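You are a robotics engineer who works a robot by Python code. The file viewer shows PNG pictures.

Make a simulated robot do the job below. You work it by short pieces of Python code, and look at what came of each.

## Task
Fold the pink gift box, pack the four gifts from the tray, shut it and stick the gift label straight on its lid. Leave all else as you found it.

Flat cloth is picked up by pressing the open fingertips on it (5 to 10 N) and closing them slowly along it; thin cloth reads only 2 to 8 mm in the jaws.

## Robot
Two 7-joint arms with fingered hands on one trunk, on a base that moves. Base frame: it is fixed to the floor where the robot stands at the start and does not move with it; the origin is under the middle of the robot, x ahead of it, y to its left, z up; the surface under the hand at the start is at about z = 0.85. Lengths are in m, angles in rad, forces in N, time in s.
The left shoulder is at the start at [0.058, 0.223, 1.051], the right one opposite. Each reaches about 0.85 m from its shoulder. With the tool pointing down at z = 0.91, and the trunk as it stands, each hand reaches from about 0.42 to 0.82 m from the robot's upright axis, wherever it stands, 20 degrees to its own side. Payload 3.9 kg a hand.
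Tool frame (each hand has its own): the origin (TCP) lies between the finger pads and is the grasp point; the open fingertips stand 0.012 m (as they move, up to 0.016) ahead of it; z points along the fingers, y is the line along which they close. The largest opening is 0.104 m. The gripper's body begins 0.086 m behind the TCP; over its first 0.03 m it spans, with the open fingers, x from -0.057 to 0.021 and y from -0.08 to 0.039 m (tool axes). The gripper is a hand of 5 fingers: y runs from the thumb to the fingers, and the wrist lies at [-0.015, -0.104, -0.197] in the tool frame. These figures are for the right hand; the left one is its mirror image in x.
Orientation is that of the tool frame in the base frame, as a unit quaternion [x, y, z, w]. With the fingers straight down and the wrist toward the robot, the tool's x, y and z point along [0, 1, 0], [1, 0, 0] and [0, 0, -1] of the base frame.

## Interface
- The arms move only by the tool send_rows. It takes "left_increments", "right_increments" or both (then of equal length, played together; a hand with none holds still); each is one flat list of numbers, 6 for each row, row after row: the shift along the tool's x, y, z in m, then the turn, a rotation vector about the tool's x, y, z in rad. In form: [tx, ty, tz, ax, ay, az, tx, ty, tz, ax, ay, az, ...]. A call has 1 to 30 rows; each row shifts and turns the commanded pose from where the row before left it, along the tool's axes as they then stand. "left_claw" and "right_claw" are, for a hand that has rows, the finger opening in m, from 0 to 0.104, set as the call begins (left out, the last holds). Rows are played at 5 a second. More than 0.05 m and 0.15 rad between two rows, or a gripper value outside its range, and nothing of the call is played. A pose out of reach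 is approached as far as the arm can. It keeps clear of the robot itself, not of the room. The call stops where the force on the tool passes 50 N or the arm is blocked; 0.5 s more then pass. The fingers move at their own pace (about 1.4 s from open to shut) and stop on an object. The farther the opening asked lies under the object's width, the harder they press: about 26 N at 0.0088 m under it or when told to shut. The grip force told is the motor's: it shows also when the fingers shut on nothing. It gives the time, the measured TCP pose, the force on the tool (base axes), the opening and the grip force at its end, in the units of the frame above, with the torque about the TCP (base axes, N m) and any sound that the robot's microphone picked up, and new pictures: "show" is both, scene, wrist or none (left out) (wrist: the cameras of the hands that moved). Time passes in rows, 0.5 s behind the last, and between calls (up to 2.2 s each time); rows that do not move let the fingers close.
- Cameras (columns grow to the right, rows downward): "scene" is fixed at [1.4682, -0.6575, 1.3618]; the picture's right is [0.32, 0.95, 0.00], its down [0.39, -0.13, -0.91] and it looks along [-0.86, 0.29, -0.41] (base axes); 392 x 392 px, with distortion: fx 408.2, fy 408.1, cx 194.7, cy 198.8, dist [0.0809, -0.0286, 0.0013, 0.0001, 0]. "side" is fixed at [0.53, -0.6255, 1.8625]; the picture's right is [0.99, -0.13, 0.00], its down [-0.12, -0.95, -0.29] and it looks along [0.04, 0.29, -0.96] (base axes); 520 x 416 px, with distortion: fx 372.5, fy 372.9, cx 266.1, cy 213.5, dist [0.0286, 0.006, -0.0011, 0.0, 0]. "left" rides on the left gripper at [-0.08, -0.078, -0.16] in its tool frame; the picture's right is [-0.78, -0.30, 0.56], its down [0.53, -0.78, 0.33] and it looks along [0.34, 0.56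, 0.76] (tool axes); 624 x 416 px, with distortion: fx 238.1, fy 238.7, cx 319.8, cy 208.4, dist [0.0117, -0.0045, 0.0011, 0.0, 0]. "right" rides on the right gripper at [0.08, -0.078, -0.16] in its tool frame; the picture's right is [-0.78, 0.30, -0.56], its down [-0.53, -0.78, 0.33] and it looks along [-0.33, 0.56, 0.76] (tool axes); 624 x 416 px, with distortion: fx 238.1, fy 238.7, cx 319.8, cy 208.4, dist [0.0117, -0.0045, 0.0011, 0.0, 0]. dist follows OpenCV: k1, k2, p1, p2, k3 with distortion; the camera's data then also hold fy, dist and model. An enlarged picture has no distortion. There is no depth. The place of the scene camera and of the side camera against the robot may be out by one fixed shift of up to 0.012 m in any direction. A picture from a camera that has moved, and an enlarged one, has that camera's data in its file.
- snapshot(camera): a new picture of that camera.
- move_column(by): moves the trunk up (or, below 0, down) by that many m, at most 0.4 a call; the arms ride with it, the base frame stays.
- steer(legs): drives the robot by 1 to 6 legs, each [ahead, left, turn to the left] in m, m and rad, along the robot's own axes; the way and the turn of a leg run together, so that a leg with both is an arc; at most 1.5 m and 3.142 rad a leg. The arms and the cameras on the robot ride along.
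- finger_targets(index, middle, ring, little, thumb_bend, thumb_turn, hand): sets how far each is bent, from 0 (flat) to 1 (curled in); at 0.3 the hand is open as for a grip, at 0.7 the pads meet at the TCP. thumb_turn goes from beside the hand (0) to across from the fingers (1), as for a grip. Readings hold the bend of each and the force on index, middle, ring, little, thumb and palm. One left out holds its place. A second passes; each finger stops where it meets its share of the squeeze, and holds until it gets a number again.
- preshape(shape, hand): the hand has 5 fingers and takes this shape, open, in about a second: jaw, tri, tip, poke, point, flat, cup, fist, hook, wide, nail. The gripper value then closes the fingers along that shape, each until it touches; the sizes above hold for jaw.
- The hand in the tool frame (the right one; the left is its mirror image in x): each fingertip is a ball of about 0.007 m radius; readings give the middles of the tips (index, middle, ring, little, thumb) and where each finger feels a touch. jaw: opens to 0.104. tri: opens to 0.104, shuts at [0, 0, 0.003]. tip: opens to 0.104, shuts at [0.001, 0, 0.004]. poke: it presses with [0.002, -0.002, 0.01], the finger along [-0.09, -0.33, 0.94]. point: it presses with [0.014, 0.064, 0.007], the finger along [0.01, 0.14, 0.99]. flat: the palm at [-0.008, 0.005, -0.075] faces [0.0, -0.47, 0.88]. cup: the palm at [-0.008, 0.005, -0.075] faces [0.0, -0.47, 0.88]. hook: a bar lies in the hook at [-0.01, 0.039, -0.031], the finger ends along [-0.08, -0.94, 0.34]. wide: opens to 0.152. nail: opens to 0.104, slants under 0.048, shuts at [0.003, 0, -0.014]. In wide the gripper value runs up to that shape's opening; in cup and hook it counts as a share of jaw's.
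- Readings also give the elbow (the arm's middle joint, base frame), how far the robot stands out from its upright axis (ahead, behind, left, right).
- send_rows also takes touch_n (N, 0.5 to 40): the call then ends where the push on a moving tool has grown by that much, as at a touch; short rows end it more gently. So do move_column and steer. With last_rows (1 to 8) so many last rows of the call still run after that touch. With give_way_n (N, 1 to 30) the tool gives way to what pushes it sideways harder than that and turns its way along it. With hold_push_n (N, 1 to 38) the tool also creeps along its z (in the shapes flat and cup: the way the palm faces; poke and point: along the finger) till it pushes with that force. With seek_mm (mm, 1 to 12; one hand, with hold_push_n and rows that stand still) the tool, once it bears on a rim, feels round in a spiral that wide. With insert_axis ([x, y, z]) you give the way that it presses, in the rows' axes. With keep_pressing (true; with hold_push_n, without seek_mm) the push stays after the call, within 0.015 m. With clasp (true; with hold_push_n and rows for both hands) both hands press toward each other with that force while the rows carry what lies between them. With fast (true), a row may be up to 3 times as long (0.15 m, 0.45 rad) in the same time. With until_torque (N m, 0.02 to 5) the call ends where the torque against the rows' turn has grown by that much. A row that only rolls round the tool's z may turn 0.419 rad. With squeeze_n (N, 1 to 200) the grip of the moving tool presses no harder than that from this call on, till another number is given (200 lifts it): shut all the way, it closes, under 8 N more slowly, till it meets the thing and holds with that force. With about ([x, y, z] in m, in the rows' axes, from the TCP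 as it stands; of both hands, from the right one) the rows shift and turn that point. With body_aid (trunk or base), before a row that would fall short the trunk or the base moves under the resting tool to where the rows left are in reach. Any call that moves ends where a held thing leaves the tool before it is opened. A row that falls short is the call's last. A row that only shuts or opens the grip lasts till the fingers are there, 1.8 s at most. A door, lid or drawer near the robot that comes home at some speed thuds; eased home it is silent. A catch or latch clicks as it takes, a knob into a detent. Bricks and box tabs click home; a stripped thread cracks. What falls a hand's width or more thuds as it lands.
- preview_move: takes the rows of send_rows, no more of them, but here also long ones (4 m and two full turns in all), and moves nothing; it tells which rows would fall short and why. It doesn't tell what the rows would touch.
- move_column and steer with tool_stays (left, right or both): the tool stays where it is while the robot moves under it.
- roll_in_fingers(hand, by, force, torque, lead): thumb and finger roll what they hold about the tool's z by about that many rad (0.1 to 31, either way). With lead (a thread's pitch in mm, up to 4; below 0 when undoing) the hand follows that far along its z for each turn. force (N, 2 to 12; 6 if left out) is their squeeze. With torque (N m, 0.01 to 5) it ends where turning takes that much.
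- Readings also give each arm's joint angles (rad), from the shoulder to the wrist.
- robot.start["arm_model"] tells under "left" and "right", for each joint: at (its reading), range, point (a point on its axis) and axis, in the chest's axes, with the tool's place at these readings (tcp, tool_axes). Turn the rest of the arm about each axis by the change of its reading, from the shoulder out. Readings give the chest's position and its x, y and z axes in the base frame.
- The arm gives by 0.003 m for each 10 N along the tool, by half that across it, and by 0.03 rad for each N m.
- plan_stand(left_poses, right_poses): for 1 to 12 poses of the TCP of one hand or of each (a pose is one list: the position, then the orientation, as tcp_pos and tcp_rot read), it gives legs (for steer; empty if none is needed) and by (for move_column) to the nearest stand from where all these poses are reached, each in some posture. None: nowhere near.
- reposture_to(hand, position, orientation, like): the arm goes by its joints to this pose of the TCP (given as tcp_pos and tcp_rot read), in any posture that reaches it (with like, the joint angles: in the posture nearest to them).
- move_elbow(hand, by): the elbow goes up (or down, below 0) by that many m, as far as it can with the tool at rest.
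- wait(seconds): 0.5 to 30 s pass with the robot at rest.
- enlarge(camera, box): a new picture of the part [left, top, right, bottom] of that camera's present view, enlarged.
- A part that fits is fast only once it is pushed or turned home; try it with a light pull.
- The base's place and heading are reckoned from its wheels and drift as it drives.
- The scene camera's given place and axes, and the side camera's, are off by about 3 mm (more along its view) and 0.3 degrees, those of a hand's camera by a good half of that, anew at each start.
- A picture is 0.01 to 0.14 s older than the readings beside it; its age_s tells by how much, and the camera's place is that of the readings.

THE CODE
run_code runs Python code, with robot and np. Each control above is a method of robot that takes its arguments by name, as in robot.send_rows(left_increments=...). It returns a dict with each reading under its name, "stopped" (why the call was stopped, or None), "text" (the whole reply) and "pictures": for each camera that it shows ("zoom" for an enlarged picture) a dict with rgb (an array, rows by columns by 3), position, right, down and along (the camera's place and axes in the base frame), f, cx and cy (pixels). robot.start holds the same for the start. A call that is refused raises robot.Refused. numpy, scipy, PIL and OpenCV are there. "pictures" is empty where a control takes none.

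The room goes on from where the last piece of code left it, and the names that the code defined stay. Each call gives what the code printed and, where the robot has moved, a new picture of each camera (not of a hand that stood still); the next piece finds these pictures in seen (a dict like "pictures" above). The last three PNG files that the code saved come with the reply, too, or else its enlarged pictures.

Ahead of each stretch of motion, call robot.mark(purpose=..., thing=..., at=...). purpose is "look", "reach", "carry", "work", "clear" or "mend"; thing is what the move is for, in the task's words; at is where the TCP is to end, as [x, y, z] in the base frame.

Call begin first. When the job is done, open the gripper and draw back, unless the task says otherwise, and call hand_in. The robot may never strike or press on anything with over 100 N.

Request:
begin()

```text
The code runs in /workdir/runs/start0.
t: 0.0
left_tcp_pos: [0.5034, -0.0049, 1.1358]
left_tcp_rot: [0.707, 0.708, -0.001, -0.001]
left_contact_force: [-0.1, 0.2, -0.1]
left_wrist_torque: [-0.03, 0.03, 0.02]
left_grip_width: 0.1036
left_grasp_force: 0.1
left_shape: jaw
left_bend: [0.3, 0.3, 0.3, 0.3, 0.3, 0.97]
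left_finger forces: [0.0, 0.0, 0.0, 0.0, 0.1, 0.0]
left_fingertips: [[-0.0058, 0.0578, 0.0036], [0.0116, 0.0598, 0.0039], [0.0276, 0.0602, -0.0001], [0.0435, 0.0569, -0.0192], [0.001, -0.0593, 0.0017]]
left_joint angles: [2.133, 0.201, -1.15, 1.487, 1.279, -1.906, 1.187]
left_elbow: [0.3537, 0.2668, 1.1847]
right_tcp_pos: [0.3959, -0.4256, 1.0992]
right_tcp_rot: [0.708, 0.706, 0.0, 0.0]
right_contact_force: [0.8, -0.2, 0.0]
right_wrist_torque: [0.02, -0.02, -0.01]
right_grip_width: 0.1035
right_grasp_force: 0.1
right_shape: jaw
right_bend: [0.3, 0.3, 0.3, 0.3, 0.3, 0.97]
right_finger forces: [0.0, 0.1, 0.0, 0.0, 0.0, 0.0]
right_fingertips: [[0.0058, 0.0582, 0.0027], [-0.0115, 0.0596, 0.004], [-0.028, 0.0591, -0.0002], [-0.0428, 0.0573, -0.0197], [0.0002, -0.059, 0.0019]]
right_joint angles: [1.482, 1.288, -0.311, 1.89, -1.677, 1.993, -2.71]
right_elbow: [0.1548, -0.5365, 1.043]
trunk travel left (down, up): [-0.175, 0.216]
robot x, y, heading: [0.0007, 0.0005, 0.006]
stands out: [0.58, 0.424, 0.34, 0.61]
chest position: [0.0193, -0.0025, 1.0565]
chest axes: [[0.9858, 0.0003, -0.1681], [0.0, 1.0, 0.002], [0.1681, -0.0019, 0.9858]]
at 0 s; pictures: scene, right, left, side
```

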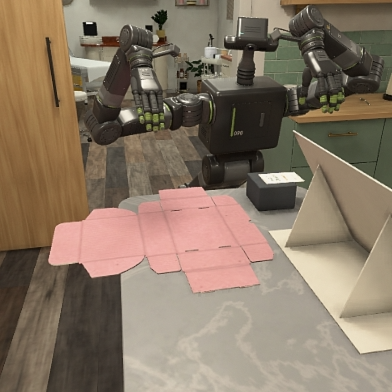

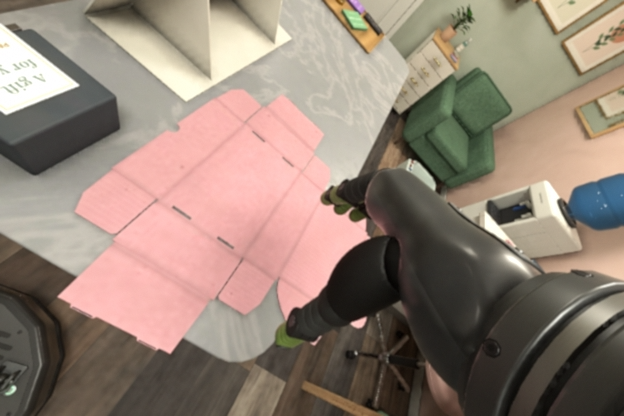

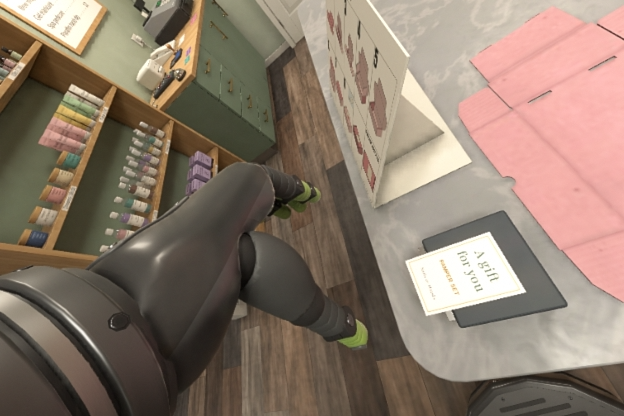

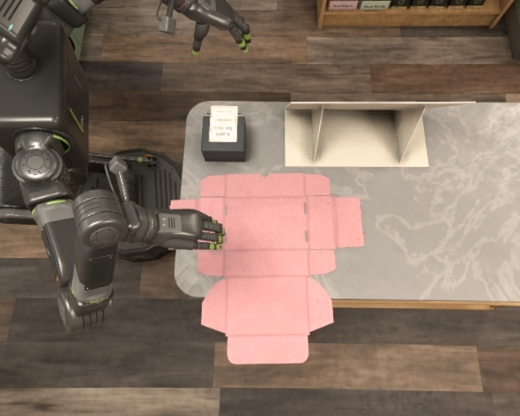

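```python
import numpy as np, cv2
from PIL import Image
st=robot.start
print(st.keys())
print(st['arm_model'])
for k,v in st['pictures'].items():
    print(k,{a:b for a,b in v.items() if a!='rgb'}, v['rgb'].shape)
def save(p,name,scale=1):
    im=Image.fromarray(p['rgb'] if isinstance(p,dict) else p)
    if scale!=1: im=im.resize((int(im.width*scale),int(im.height*scale)),Image.LANCZOS)
    im.save(name)
r=robot.enlarge(camera='side',box=[160,160,380,380]); z1=r['pictures']['zoom']; save(z1,'a.png'); print(r['text']); print({a:b for a,b in z1.items() if a!='rgb'}, z1['rgb'].shape)
r=robot.enlarge(camera='left',box=[300,0,460,210]); z2=r['pictures']['zoom']; save(z2,'b.png')
r=robot.enlarge(camera='scene',box=[40,140,320,320]); z3=r['pictures']['zoom']; save(z3,'c.png')
```

```text
dict_keys(['stopped', 'text', 't', 'left_tcp_pos', 'left_tcp_rot', 'left_contact_force', 'left_wrist_torque', 'left_grip_width', 'left_grasp_force', 'left_shape', 'left_bend', 'left_finger forces', 'left_fingertips', 'left_joint angles', 'left_elbow', 'right_tcp_pos', 'right_tcp_rot', 'right_contact_force', 'right_wrist_torque', 'right_grip_width', 'right_grasp_force', 'right_shape', 'right_bend', 'right_finger forces', 'right_fingertips', 'right_joint angles', 'right_elbow', 'trunk travel left (down, up)', 'robot x, y, heading', 'stands out', 'chest position', 'chest axes', 'pictures', 'arm_model'])
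{'left': {'at': [2.13349, 0.20001, -1.14947, 1.48789, 1.27985, -1.9066, 1.187], 'range': [[-1.15192, 2.96706], [-0.40143, 2.56563], [-2.56563, 2.56563], [0.03491, 2.51327], [-2.86234, 2.86234], [-2.00713, 2.00713], [-3.00197, 3.00197]], 'point': [[0.0383, 0.1556, 0.0001], [0.0384, 0.2251, 0.0], [0.1198, 0.2447, 0.0515], [0.3084, 0.2726, 0.1804], [0.3253, 0.1935, 0.2372], [0.3259, 0.0138, 0.3372], [0.3659, 0.0137, 0.2994]], 'axis': [[-0.0003, -1.0, 0.0019], [-0.5348, 0.0018, 0.845], [-0.8282, -0.1994, -0.5237], [0.5565, -0.4025, -0.7269], [-0.003, 0.8739, -0.4862], [-0.6363, -0.3767, -0.6732], [-0.7274, 0.0022, 0.6863]], 'slides': [False, False, False, False, False, False, False], 'tcp': [0.462, -0.0018, 0.1603], 'tool_axes': [[0.0, 1.0, -0.0032], [0.9858, 0.0006, 0.1679], [0.1679, -0.0032, -0.9858]]}, 'right': {'at': [1.48109, 1.28788, -0.31015, 1.89002, -1.67639, 1.99369, -2.71015], 'range': [[-1.15192, 2.96706], [-0.40143, 2.56563], [-2.56563, 2.56563], [0.03491, 2.51327], [-2.86234, 2.86234], [-2.00713, 2.00713], [-3.00197, 3.00197]], 'point': [[0.0382, -0.1515, 0.0007], [0.0382, -0.221, 0.0009], [0.0655, -0.3154, -0.0014], [0.1367, -0.5339, 0.0119], [0.1705, -0.5144, 0.1027], [0.2259, -0.4354, 0.2843], [0.2659, -0.4356, 0.2466]], 'axis': [[-0.0003, -1.0, 0.0019], [-0.088, -0.0019, -0.9961], [0.2778, -0.9604, -0.0227], [-0.8841, -0.2648, 0.3851], [0.2696, 0.3839, 0.8831], [-0.2864, 0.9076, -0.3071], [0.7277, -0.0025, -0.6858]], 'slides': [False, False, False, False, False, False, False], 'tcp': [0.3621, -0.4211, 0.1074], 'tool_axes': [[0.0004, 1.0, -0.0031], [0.9857, 0.0001, 0.1684], [0.1684, -0.0031, -0.9857]]}}
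scene {'position': array([ 1.4682, -0.6575,  1.3618]), 'right': array([0.3165, 0.9486, 0.    ]), 'down': array([ 0.3907, -0.1304, -0.9112]), 'along': array([-0.8644,  0.2884, -0.4119]), 'f': 408.2, 'cx': 194.7, 'cy': 198.8, 'fy': 408.1, 'dist': array([ 0.0809, -0.0286,  0.0013,  0.0001,  0.    ]), 'model': 'radial', 'age_s': 0.121} (392, 392, 3)
right {'position': array([ 0.3203, -0.3455,  1.2586]), 'right': array([ 0.2973, -0.7773,  0.5545]), 'down': array([-0.777 , -0.5344, -0.3326]), 'along': array([ 0.5549, -0.3319, -0.7628]), 'f': 238.1, 'cx': 319.8, 'cy': 208.4, 'fy': 238.7, 'dist': array([ 0.0117, -0.0045,  0.0011,  0.    ,  0.    ]), 'model': 'radial', 'age_s': 0.136} (416, 624, 3)
left {'position': array([ 0.4269, -0.0863,  1.2939]), 'right': array([-0.2961, -0.7754, -0.5578]), 'down': array([-0.7781,  0.5345, -0.3299]), 'along': array([ 0.5539,  0.3363, -0.7616]), 'f': 238.1, 'cx': 319.8, 'cy': 208.4, 'fy': 238.7, 'dist': array([ 0.0117, -0.0045,  0.0011,  0.    ,  0.    ]), 'model': 'radial', 'age_s': 0.122} (416, 624, 3)
side {'position': array([ 0.53  , -0.6255,  1.8625]), 'right': array([ 0.9919, -0.1274,  0.    ]), 'down': array([-0.1218, -0.9487, -0.2916]), 'along': array([ 0.0371,  0.2893, -0.9565]), 'f': 372.5, 'cx': 266.1, 'cy': 213.5, 'fy': 372.9, 'dist': array([ 0.0286,  0.006 , -0.0011,  0.    ,  0.    ]), 'model': 'radial', 'age_s': 0.115} (416, 520, 3)
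1.91 times; it has an f, cx and cy of its own
{'position': array([ 0.53  , -0.6255,  1.8625]), 'right': array([ 0.9919, -0.1274,  0.    ]), 'down': array([-0.1218, -0.9487, -0.2916]), 'along': array([ 0.0371,  0.2893, -0.9565]), 'f': 709.7, 'cx': 252.5, 'cy': 101.7, 'age_s': 0.115} (417, 520, 3)
at 0 s; pictures: a.png, b.png, c.png
```

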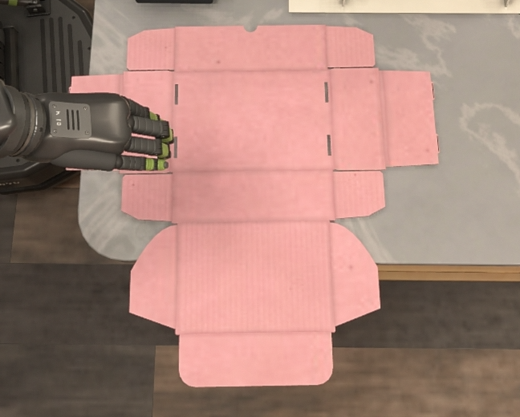

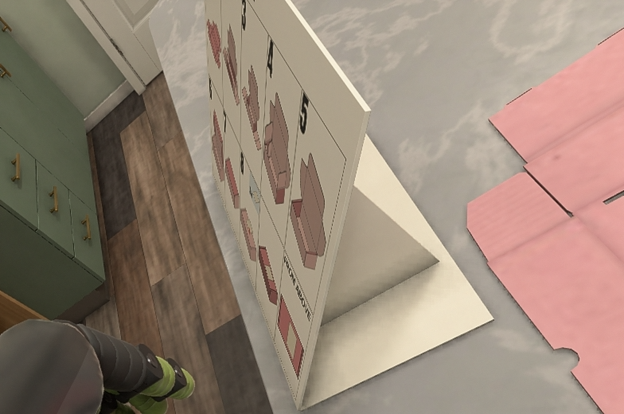

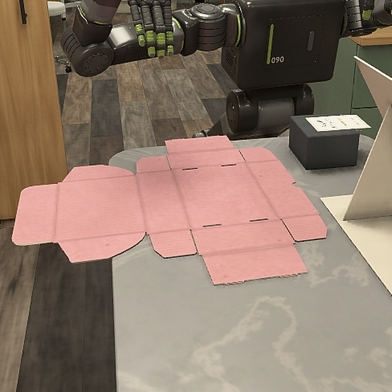

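```python
r=robot.enlarge(camera='right',box=[300,0,420,80]); save(r['pictures']['zoom'],'a.png',1.5)
r=robot.enlarge(camera='left',box=[320,0,410,210]); save(r['pictures']['zoom'],'b.png',2)
r=robot.enlarge(camera='left',box=[390,190,580,340]); save(r['pictures']['zoom'],'c.png',1.5)
```

```text
at 0 s; pictures: a.png, b.png, c.png
```

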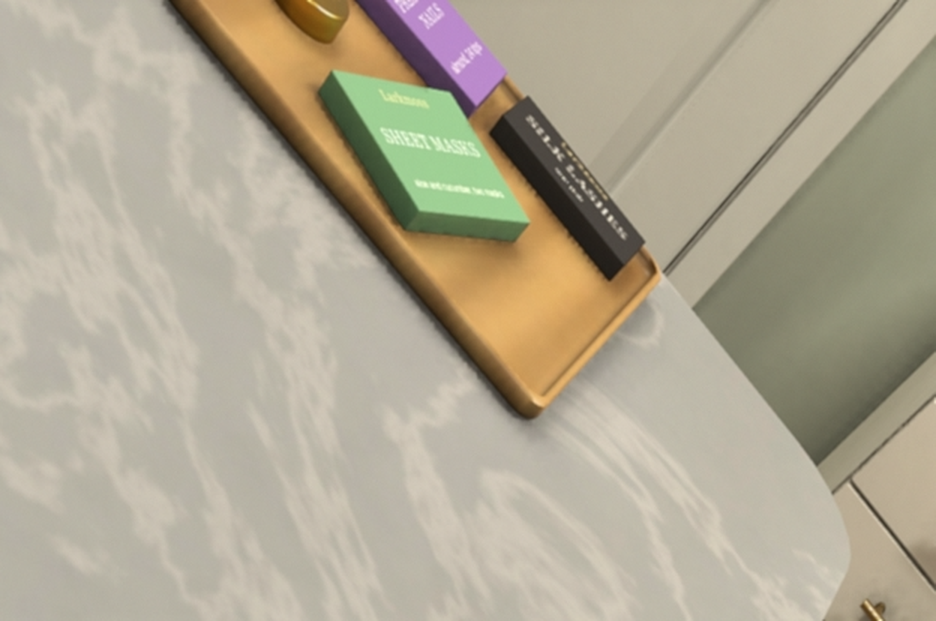

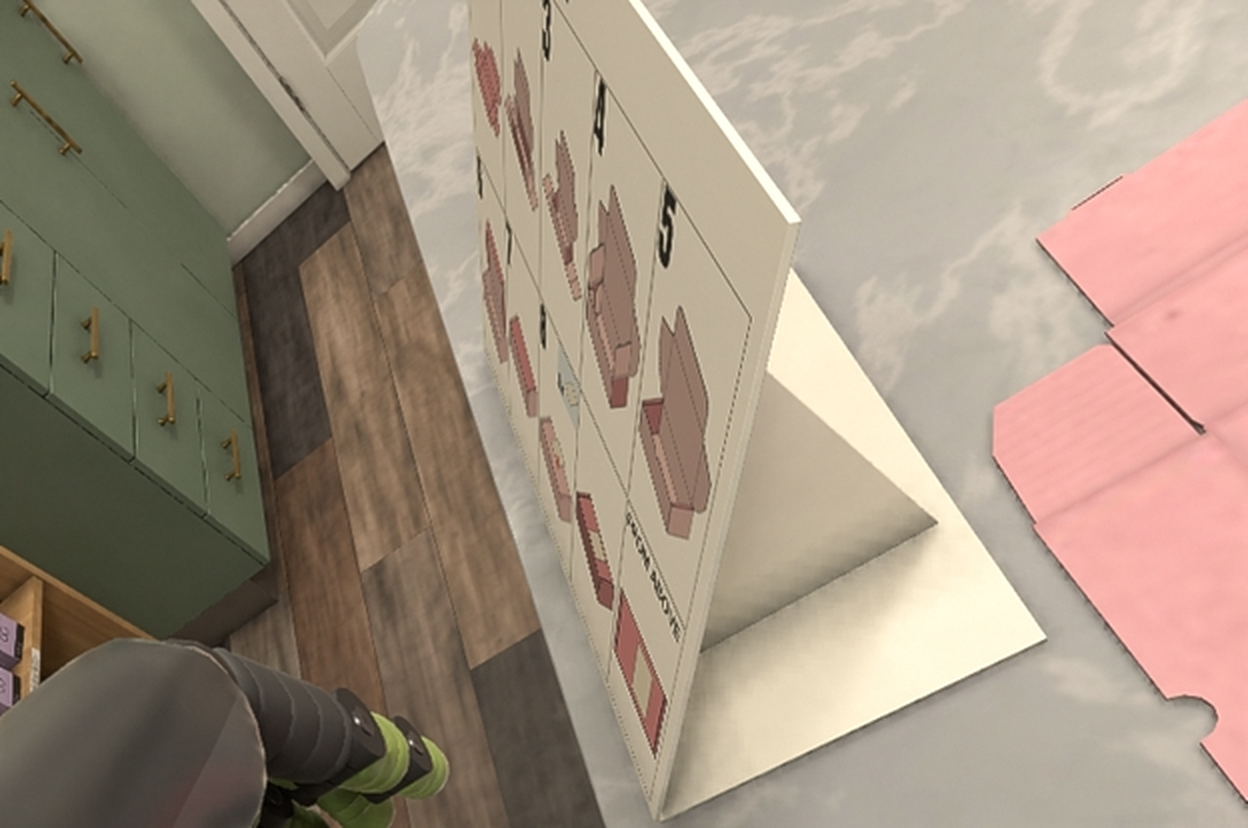

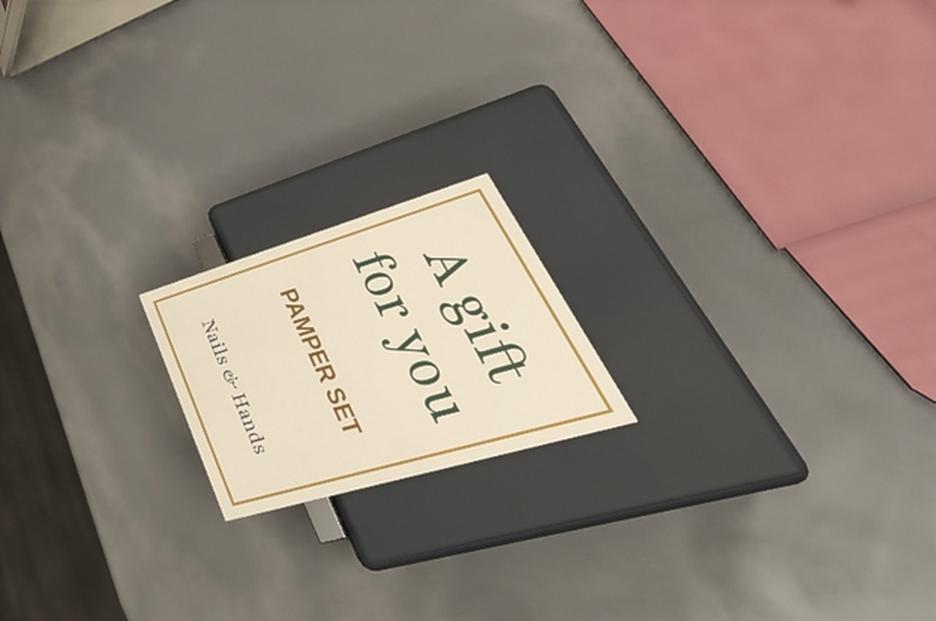

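```python
for c,n in [('side','a.png'),('scene','b.png'),('right','c.png')]:
    r=robot.snapshot(camera=c); save(r['pictures'][c],n,2)
```

```text
at 0 s; pictures: a.png, b.png, c.png
```

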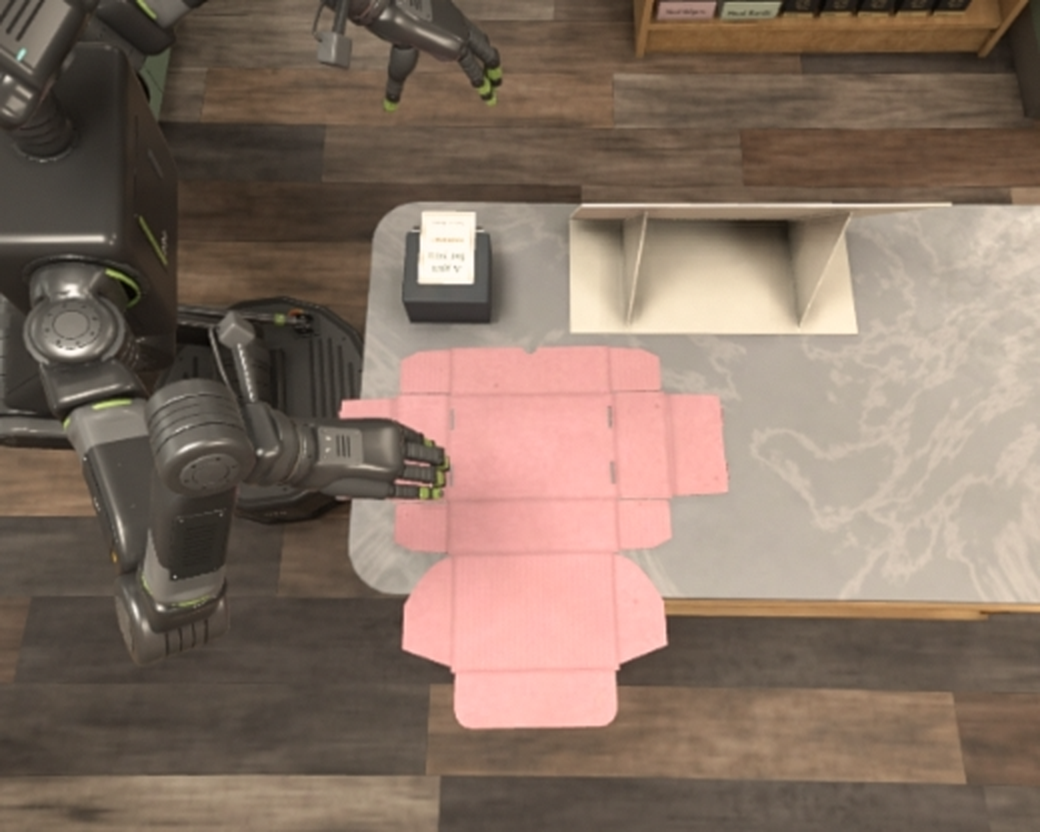

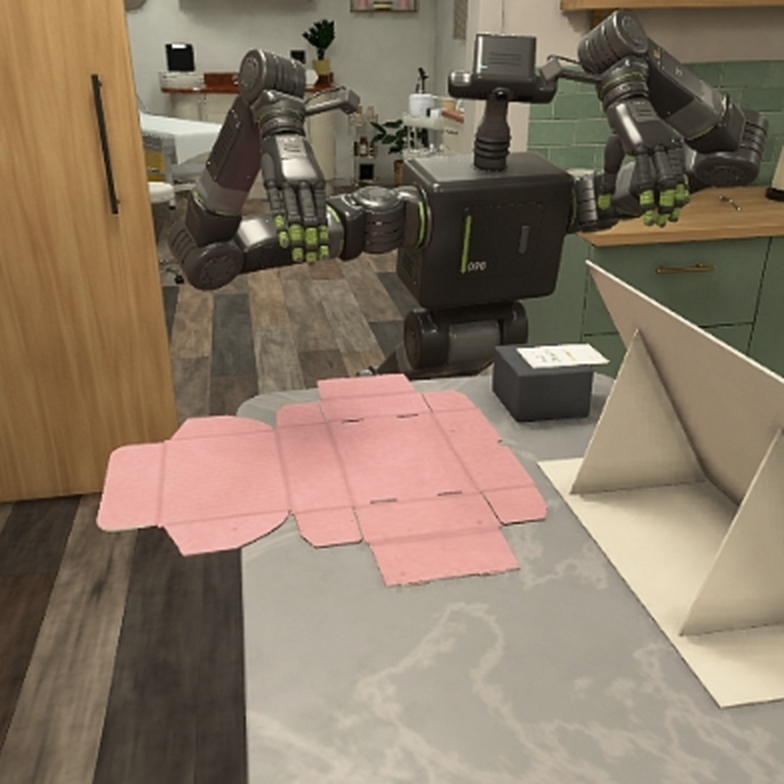

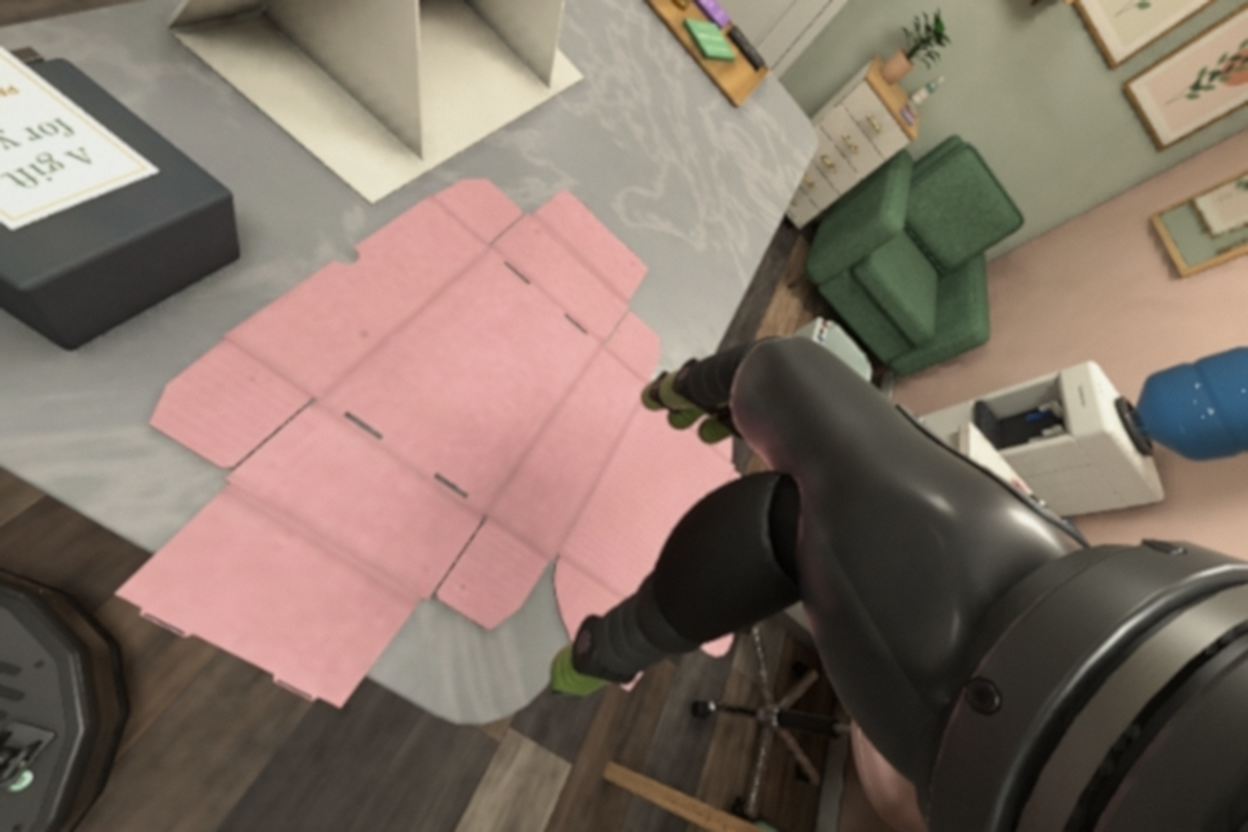

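```python
from scipy.spatial.transform import Rotation as Rot
from scipy.optimize import least_squares
def camR(p):
    R=np.array([p['right'],p['down'],p['along']],float)
    u,s,vt=np.linalg.svd(R); return u@vt
def proj(p,X):
    X=np.atleast_2d(np.array(X,float)); c=(X-p['position'])@camR(p).T
    x=c[:,0]/c[:,2]; y=c[:,1]/c[:,2]
    if 'dist' in p and p['dist'] is not None:
        k1,k2,p1,p2,k3=p['dist']; r2=x*x+y*y; f=1+k1*r2+k2*r2**2+k3*r2**3
        x,y=x*f+2*p1*x*y+p2*(r2+2*x*x), y*f+p1*(r2+2*y*y)+2*p2*x*y
    uv=np.stack([p['f']*x+p['cx'],p.get('fy',p['f'])*y+p['cy']],1)
    uv[c[:,2]<=0.01]=-1e4
    return uv
def ray(p,uv):
    uv=np.atleast_2d(np.array(uv,float))
    K=np.array([[p['f'],0,p['cx']],[0,p.get('fy',p['f']),p['cy']],[0,0,1]])
    d=np.array(p['dist'],float) if 'dist' in p else np.zeros(5)
    n=cv2.undistortPoints(uv.reshape(-1,1,2),K,d).reshape(-1,2)
    v=np.c_[n,np.ones(len(n))]@camR(p)
    return v/np.linalg.norm(v,axis=1,keepdims=True)
def onz(p,uv,z):
    v=ray(p,uv); t=(z-p['position'][2])/v[:,2]
    return p['position']+v*t[:,None]
def onplane(p,uv,P0,n):
    v=ray(p,uv); n=np.array(n,float); t=((np.array(P0)-p['position'])@n)/(v@n)
    return p['position']+v*t[:,None]
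def tri(obs):
    A=np.zeros((3,3));b=np.zeros(3)
    for p,uv in obs:
        v=ray(p,uv)[0]; M=np.eye(3)-np.outer(v,v); A+=M; b+=M@p['position']
    X=np.linalg.solve(A,b)
    res=[np.linalg.norm(np.cross(X-p['position'],ray(p,uv)[0])) for p,uv in obs]
    return X,np.round(res,4)
def ortho(p,z,x0,x1,y0,y1,res=0.0007,grid=0.05):
    xs=np.arange(x0,x1,res); ys=np.arange(y1,y0,-res)
    X,Y=np.meshgrid(xs,ys); P=np.stack([X.ravel(),Y.ravel(),np.full(X.size,z)],1)
    uv=proj(p,P).astype(np.float32).reshape(X.shape+(2,))
    im=cv2.remap(np.ascontiguousarray(p['rgb']),uv[...,0],uv[...,1],cv2.INTER_CUBIC)
    if grid:
        for gx in np.arange(np.ceil(x0/grid)*grid,x1,grid):
            u=int(round((gx-x0)/res)); cv2.line(im,(u,0),(u,8),(0,0,255),1); cv2.putText(im,'%.2f'%gx,(u-14,20),0,0.35,(0,0,255),1)
            for gy in np.arange(np.ceil(y0/grid)*grid,y1,grid):
                v=int(round((y1-gy)/res)); cv2.drawMarker(im,(u,v),(0,0,255),cv2.MARKER_CROSS,5,1)
        for gy in np.arange(np.ceil(y0/grid)*grid,y1,grid):
            v=int(round((y1-gy)/res)); cv2.putText(im,'%.2f'%gy,(2,v+4),0,0.35,(0,0,255),1)
    return im
S0={c:robot.snapshot(camera=c)['pictures'][c] for c in ['side','scene','right','left']}
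# triangulate some corners
print(tri([(S0['side'],(363.5,246)),(S0['scene'],(192.5,292.5)),(S0['right'],(324,134))]))
print(tri([(S0['side'],(360,197.5)),(S0['scene'],(260,284.5)),(S0['right'],(283,95)),(S0['left'],(470,62))]))
print(tri([(S0['side'],(171,200)),(S0['scene'],(203,187)),(S0['right'],(59,297))]))
print(tri([(S0['side'],(285.5,165.5)),(S0['scene'],(269,231)),(S0['right'],(186,101)),(S0['left'],(472,162))]))
save(ortho(S0['side'],0.85,0.2,0.95,-0.75,0.05),'a.png')
save(ortho(S0['right'],0.85,0.2,0.95,-0.75,0.05),'b.png')
save(ortho(S0['right'],0.86,0.2,2.2,-0.8,0.2,res=0.0016,grid=0.1),'c.png')
```

```text
(array([ 0.82464235, -0.4509204 ,  0.85064477]), array([0.0042, 0.0036, 0.007 ]))
(array([ 0.8417449 , -0.31348833,  0.85045728]), array([0.0069, 0.0073, 0.0075, 0.0065]))
(array([ 0.30564697, -0.24772826,  0.84683502]), array([0.0046, 0.0064, 0.0099]))
(array([ 0.64566484, -0.18867484,  0.85299727]), array([0.0071, 0.0072, 0.0058, 0.0074]))
at 0 s; pictures: a.png, b.png, c.png
```

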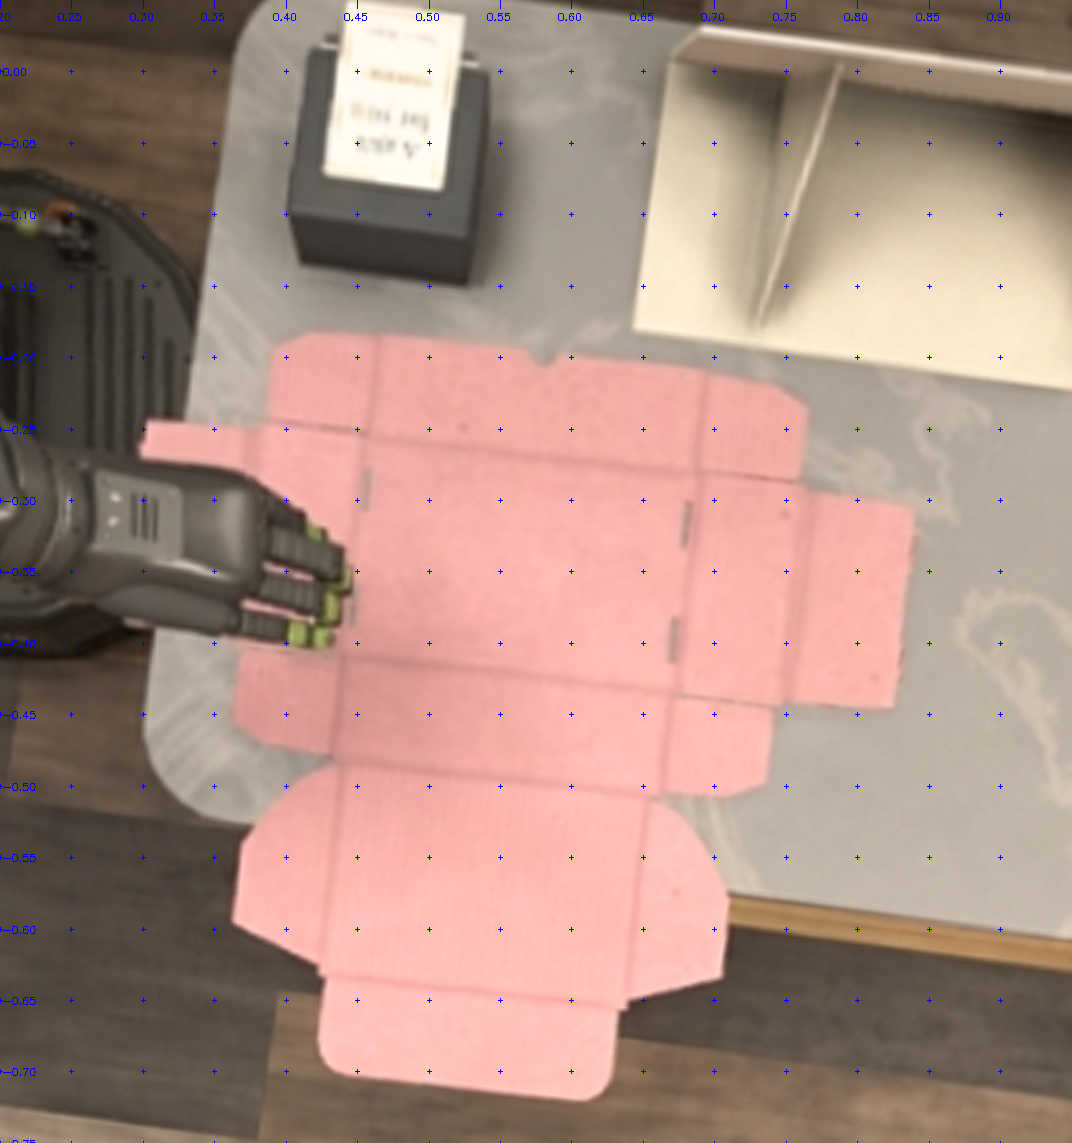

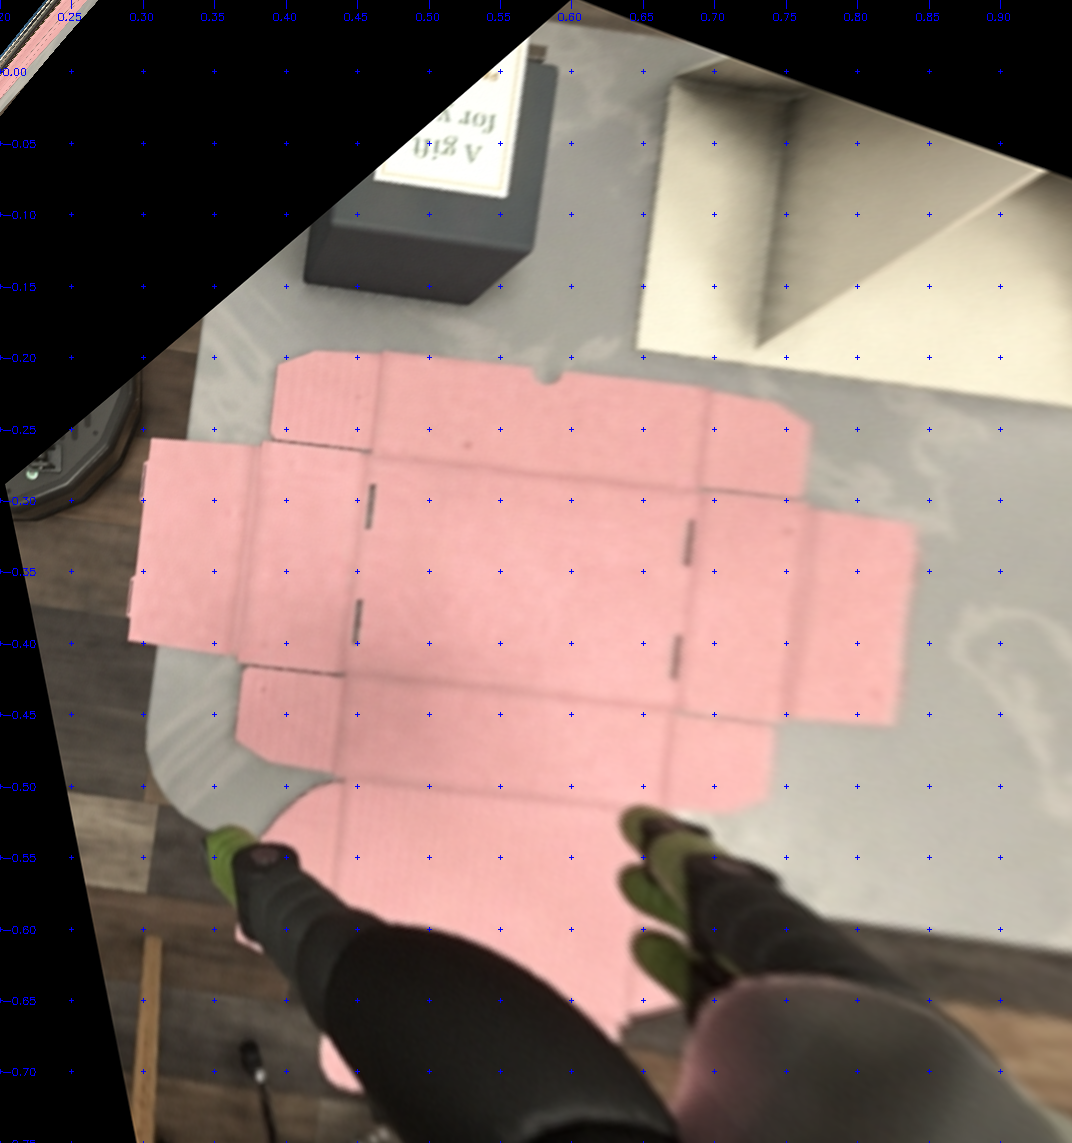

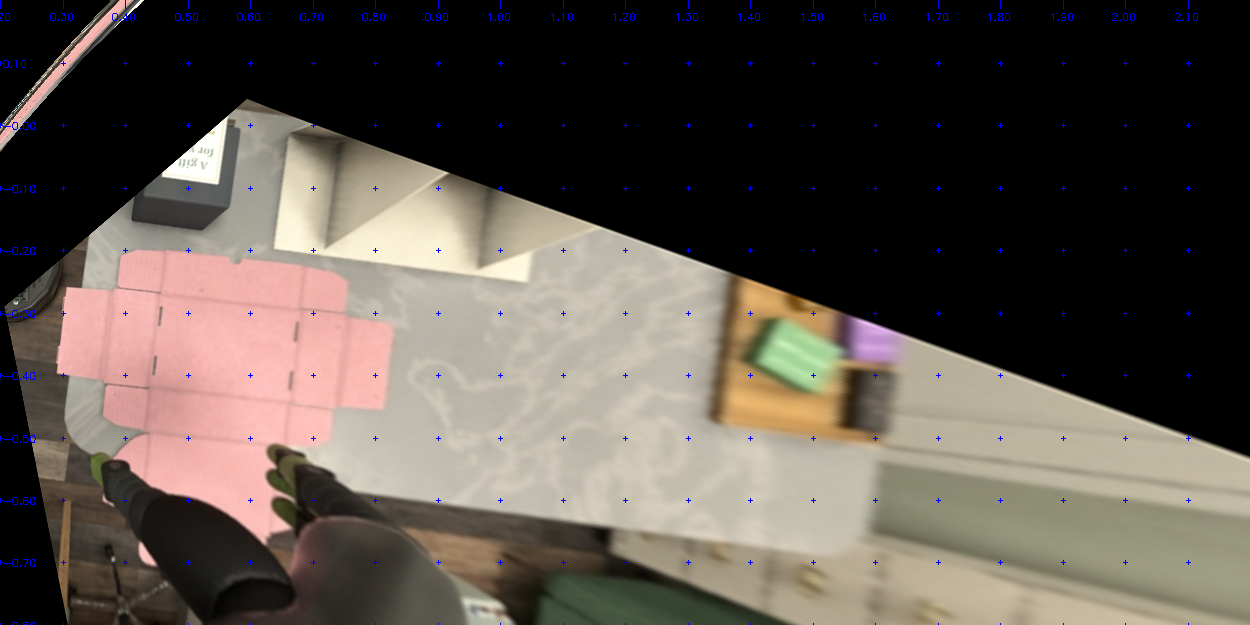

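```python
def zoom(cam,box):
    return robot.enlarge(camera=cam,box=[int(b) for b in box])['pictures']['zoom']
def mosaic(cam,P,tiles):
    # P: HxWx3 world pts
    H,W=P.shape[:2]; out=np.zeros((H,W,3),np.uint8); best=np.full((H,W),-1e9)
    for z in tiles:
        uv=proj(z,P.reshape(-1,3)).astype(np.float32).reshape(H,W,2)
        h,w=z['rgb'].shape[:2]
        m=np.minimum(np.minimum(uv[...,0],w-1-uv[...,0]),np.minimum(uv[...,1],h-1-uv[...,1]))
        im=cv2.remap(np.ascontiguousarray(z['rgb']),uv[...,0],uv[...,1],cv2.INTER_CUBIC)
        k=(m>0)&(m>best); out[k]=im[k]; best[k]=m[k]
    return out
tiles=[zoom('left',[310,y,414,y+69]) for y in [0,48,96,144]]
# sign corners
c1,_=tri([(S0['left'],(409.5,56)),(S0['scene'],(293.5,131)),(S0['side'],(291.5,102))]); print(c1,_)
c0=onz(S0['left'],(375,208),0.852)[0]; print(c0)
ex=np.array([np.cos(-0.112),np.sin(-0.112),0]); up=(c1-c0); up-=ex*(up@ex); L=np.linalg.norm(up); up/=L; print(L,up)
n=np.cross(up,ex); print(n)
res=0.0003
us=np.arange(0.43,-0.02,-res); vs=np.arange(L+0.01,-0.01,-res)
U,V=np.meshgrid(us,vs)
P=c0+U[...,None]*ex+V[...,None]*up
save(mosaic('left',P,tiles),'a.png')
```

```text
[ 0.65091949 -0.14759622  1.11484015] [0.0087 0.0055 0.0053]
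[ 0.66846663 -0.00899207  0.852     ]
0.29765780544440723 [-0.05245407 -0.46637999  0.8830279 ]
[0.09869249 0.87749534 0.46932049]
at 0 s; pictures: a.png
```

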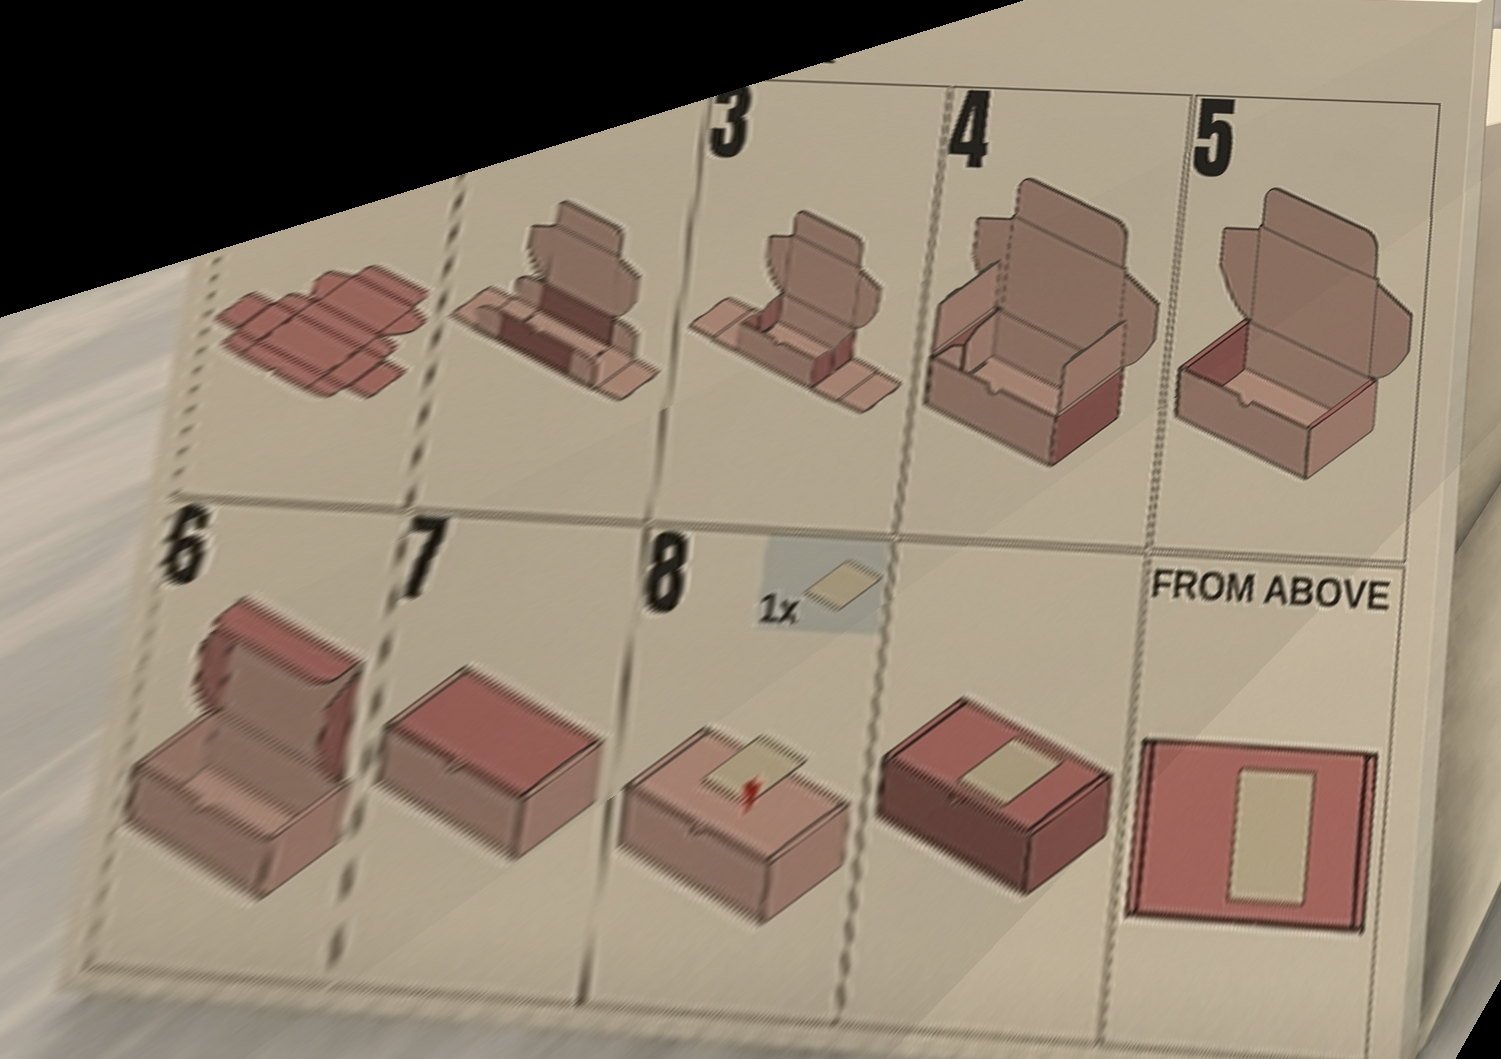

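```python
def tiles_for(cam,P,mag=4):
    p=robot.snapshot(camera=cam)['pictures'][cam]; H,W=p['rgb'].shape[:2]
    uv=proj(p,P.reshape(-1,3)[::97]); ok=(uv[:,0]>=0)&(uv[:,0]<W)&(uv[:,1]>=0)&(uv[:,1]<H); uv=uv[ok]
    w,h=W/mag,H/mag; T=[]
    u0,v0=uv.min(0); u1,v1=uv.max(0)
    for u in np.arange(u0-3,u1,w*0.88):
        for v in np.arange(v0-3,v1,h*0.88):
            uu=min(max(u,0),W-w); vv=min(max(v,0),H-h)
            if ((uv[:,0]>=uu)&(uv[:,0]<uu+w)&(uv[:,1]>=vv)&(uv[:,1]<vv+h)).any():
                T.append(zoom(cam,[uu,vv,uu+w,vv+h]))
    return T
def plane_grid(O,ex,ey,u0,u1,v0,v1,res):
    us=np.arange(u0,u1,res); vs=np.arange(v1,v0,-res); U,V=np.meshgrid(us,vs)
    return np.array(O)+U[...,None]*np.array(ex)+V[...,None]*np.array(ey)
def ticks(im,u0,u1,v0,v1,res,grid=0.05):
    im=im.copy()
    for gx in np.arange(np.ceil(u0/grid-1e-6)*grid,u1,grid):
        u=int(round((gx-u0)/res)); cv2.putText(im,'%.2f'%gx,(u-14,14),0,0.4,(0,0,255),1)
        for gy in np.arange(np.ceil(v0/grid-1e-6)*grid,v1,grid):
            v=int(round((v1-gy)/res)); cv2.drawMarker(im,(u,v),(0,0,255),cv2.MARKER_CROSS,7,1)
    for gy in np.arange(np.ceil(v0/grid-1e-6)*grid,v1,grid):
        v=int(round((v1-gy)/res)); cv2.putText(im,'%.2f'%gy,(2,v+4),0,0.4,(0,0,255),1)
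    return im
th=-0.100
bx=np.array([np.cos(th),np.sin(th),0]); by=np.array([-np.sin(th),np.cos(th),0])
O=np.array([0.567,-0.357,0.852])
P=plane_grid(O,bx,by,-0.3,0.3,-0.39,0.2,0.0005)
TR=tiles_for('right',P,3); print(len(TR))
save(ticks(mosaic('right',P,TR),-0.3,0.3,-0.39,0.2,0.0005),'a.png')
P2=P+np.array([-0.002,0.012,0])
TS=tiles_for('side',P2,5); print(len(TS))
save(ticks(mosaic('side',P2,TS),-0.3,0.3,-0.39,0.2,0.0005),'b.png')
save(zoom('scene',[170,230,290,310]),'c.png',2.5)
```

```text
12
12
at 0 s; pictures: a.png, b.png, c.png
```

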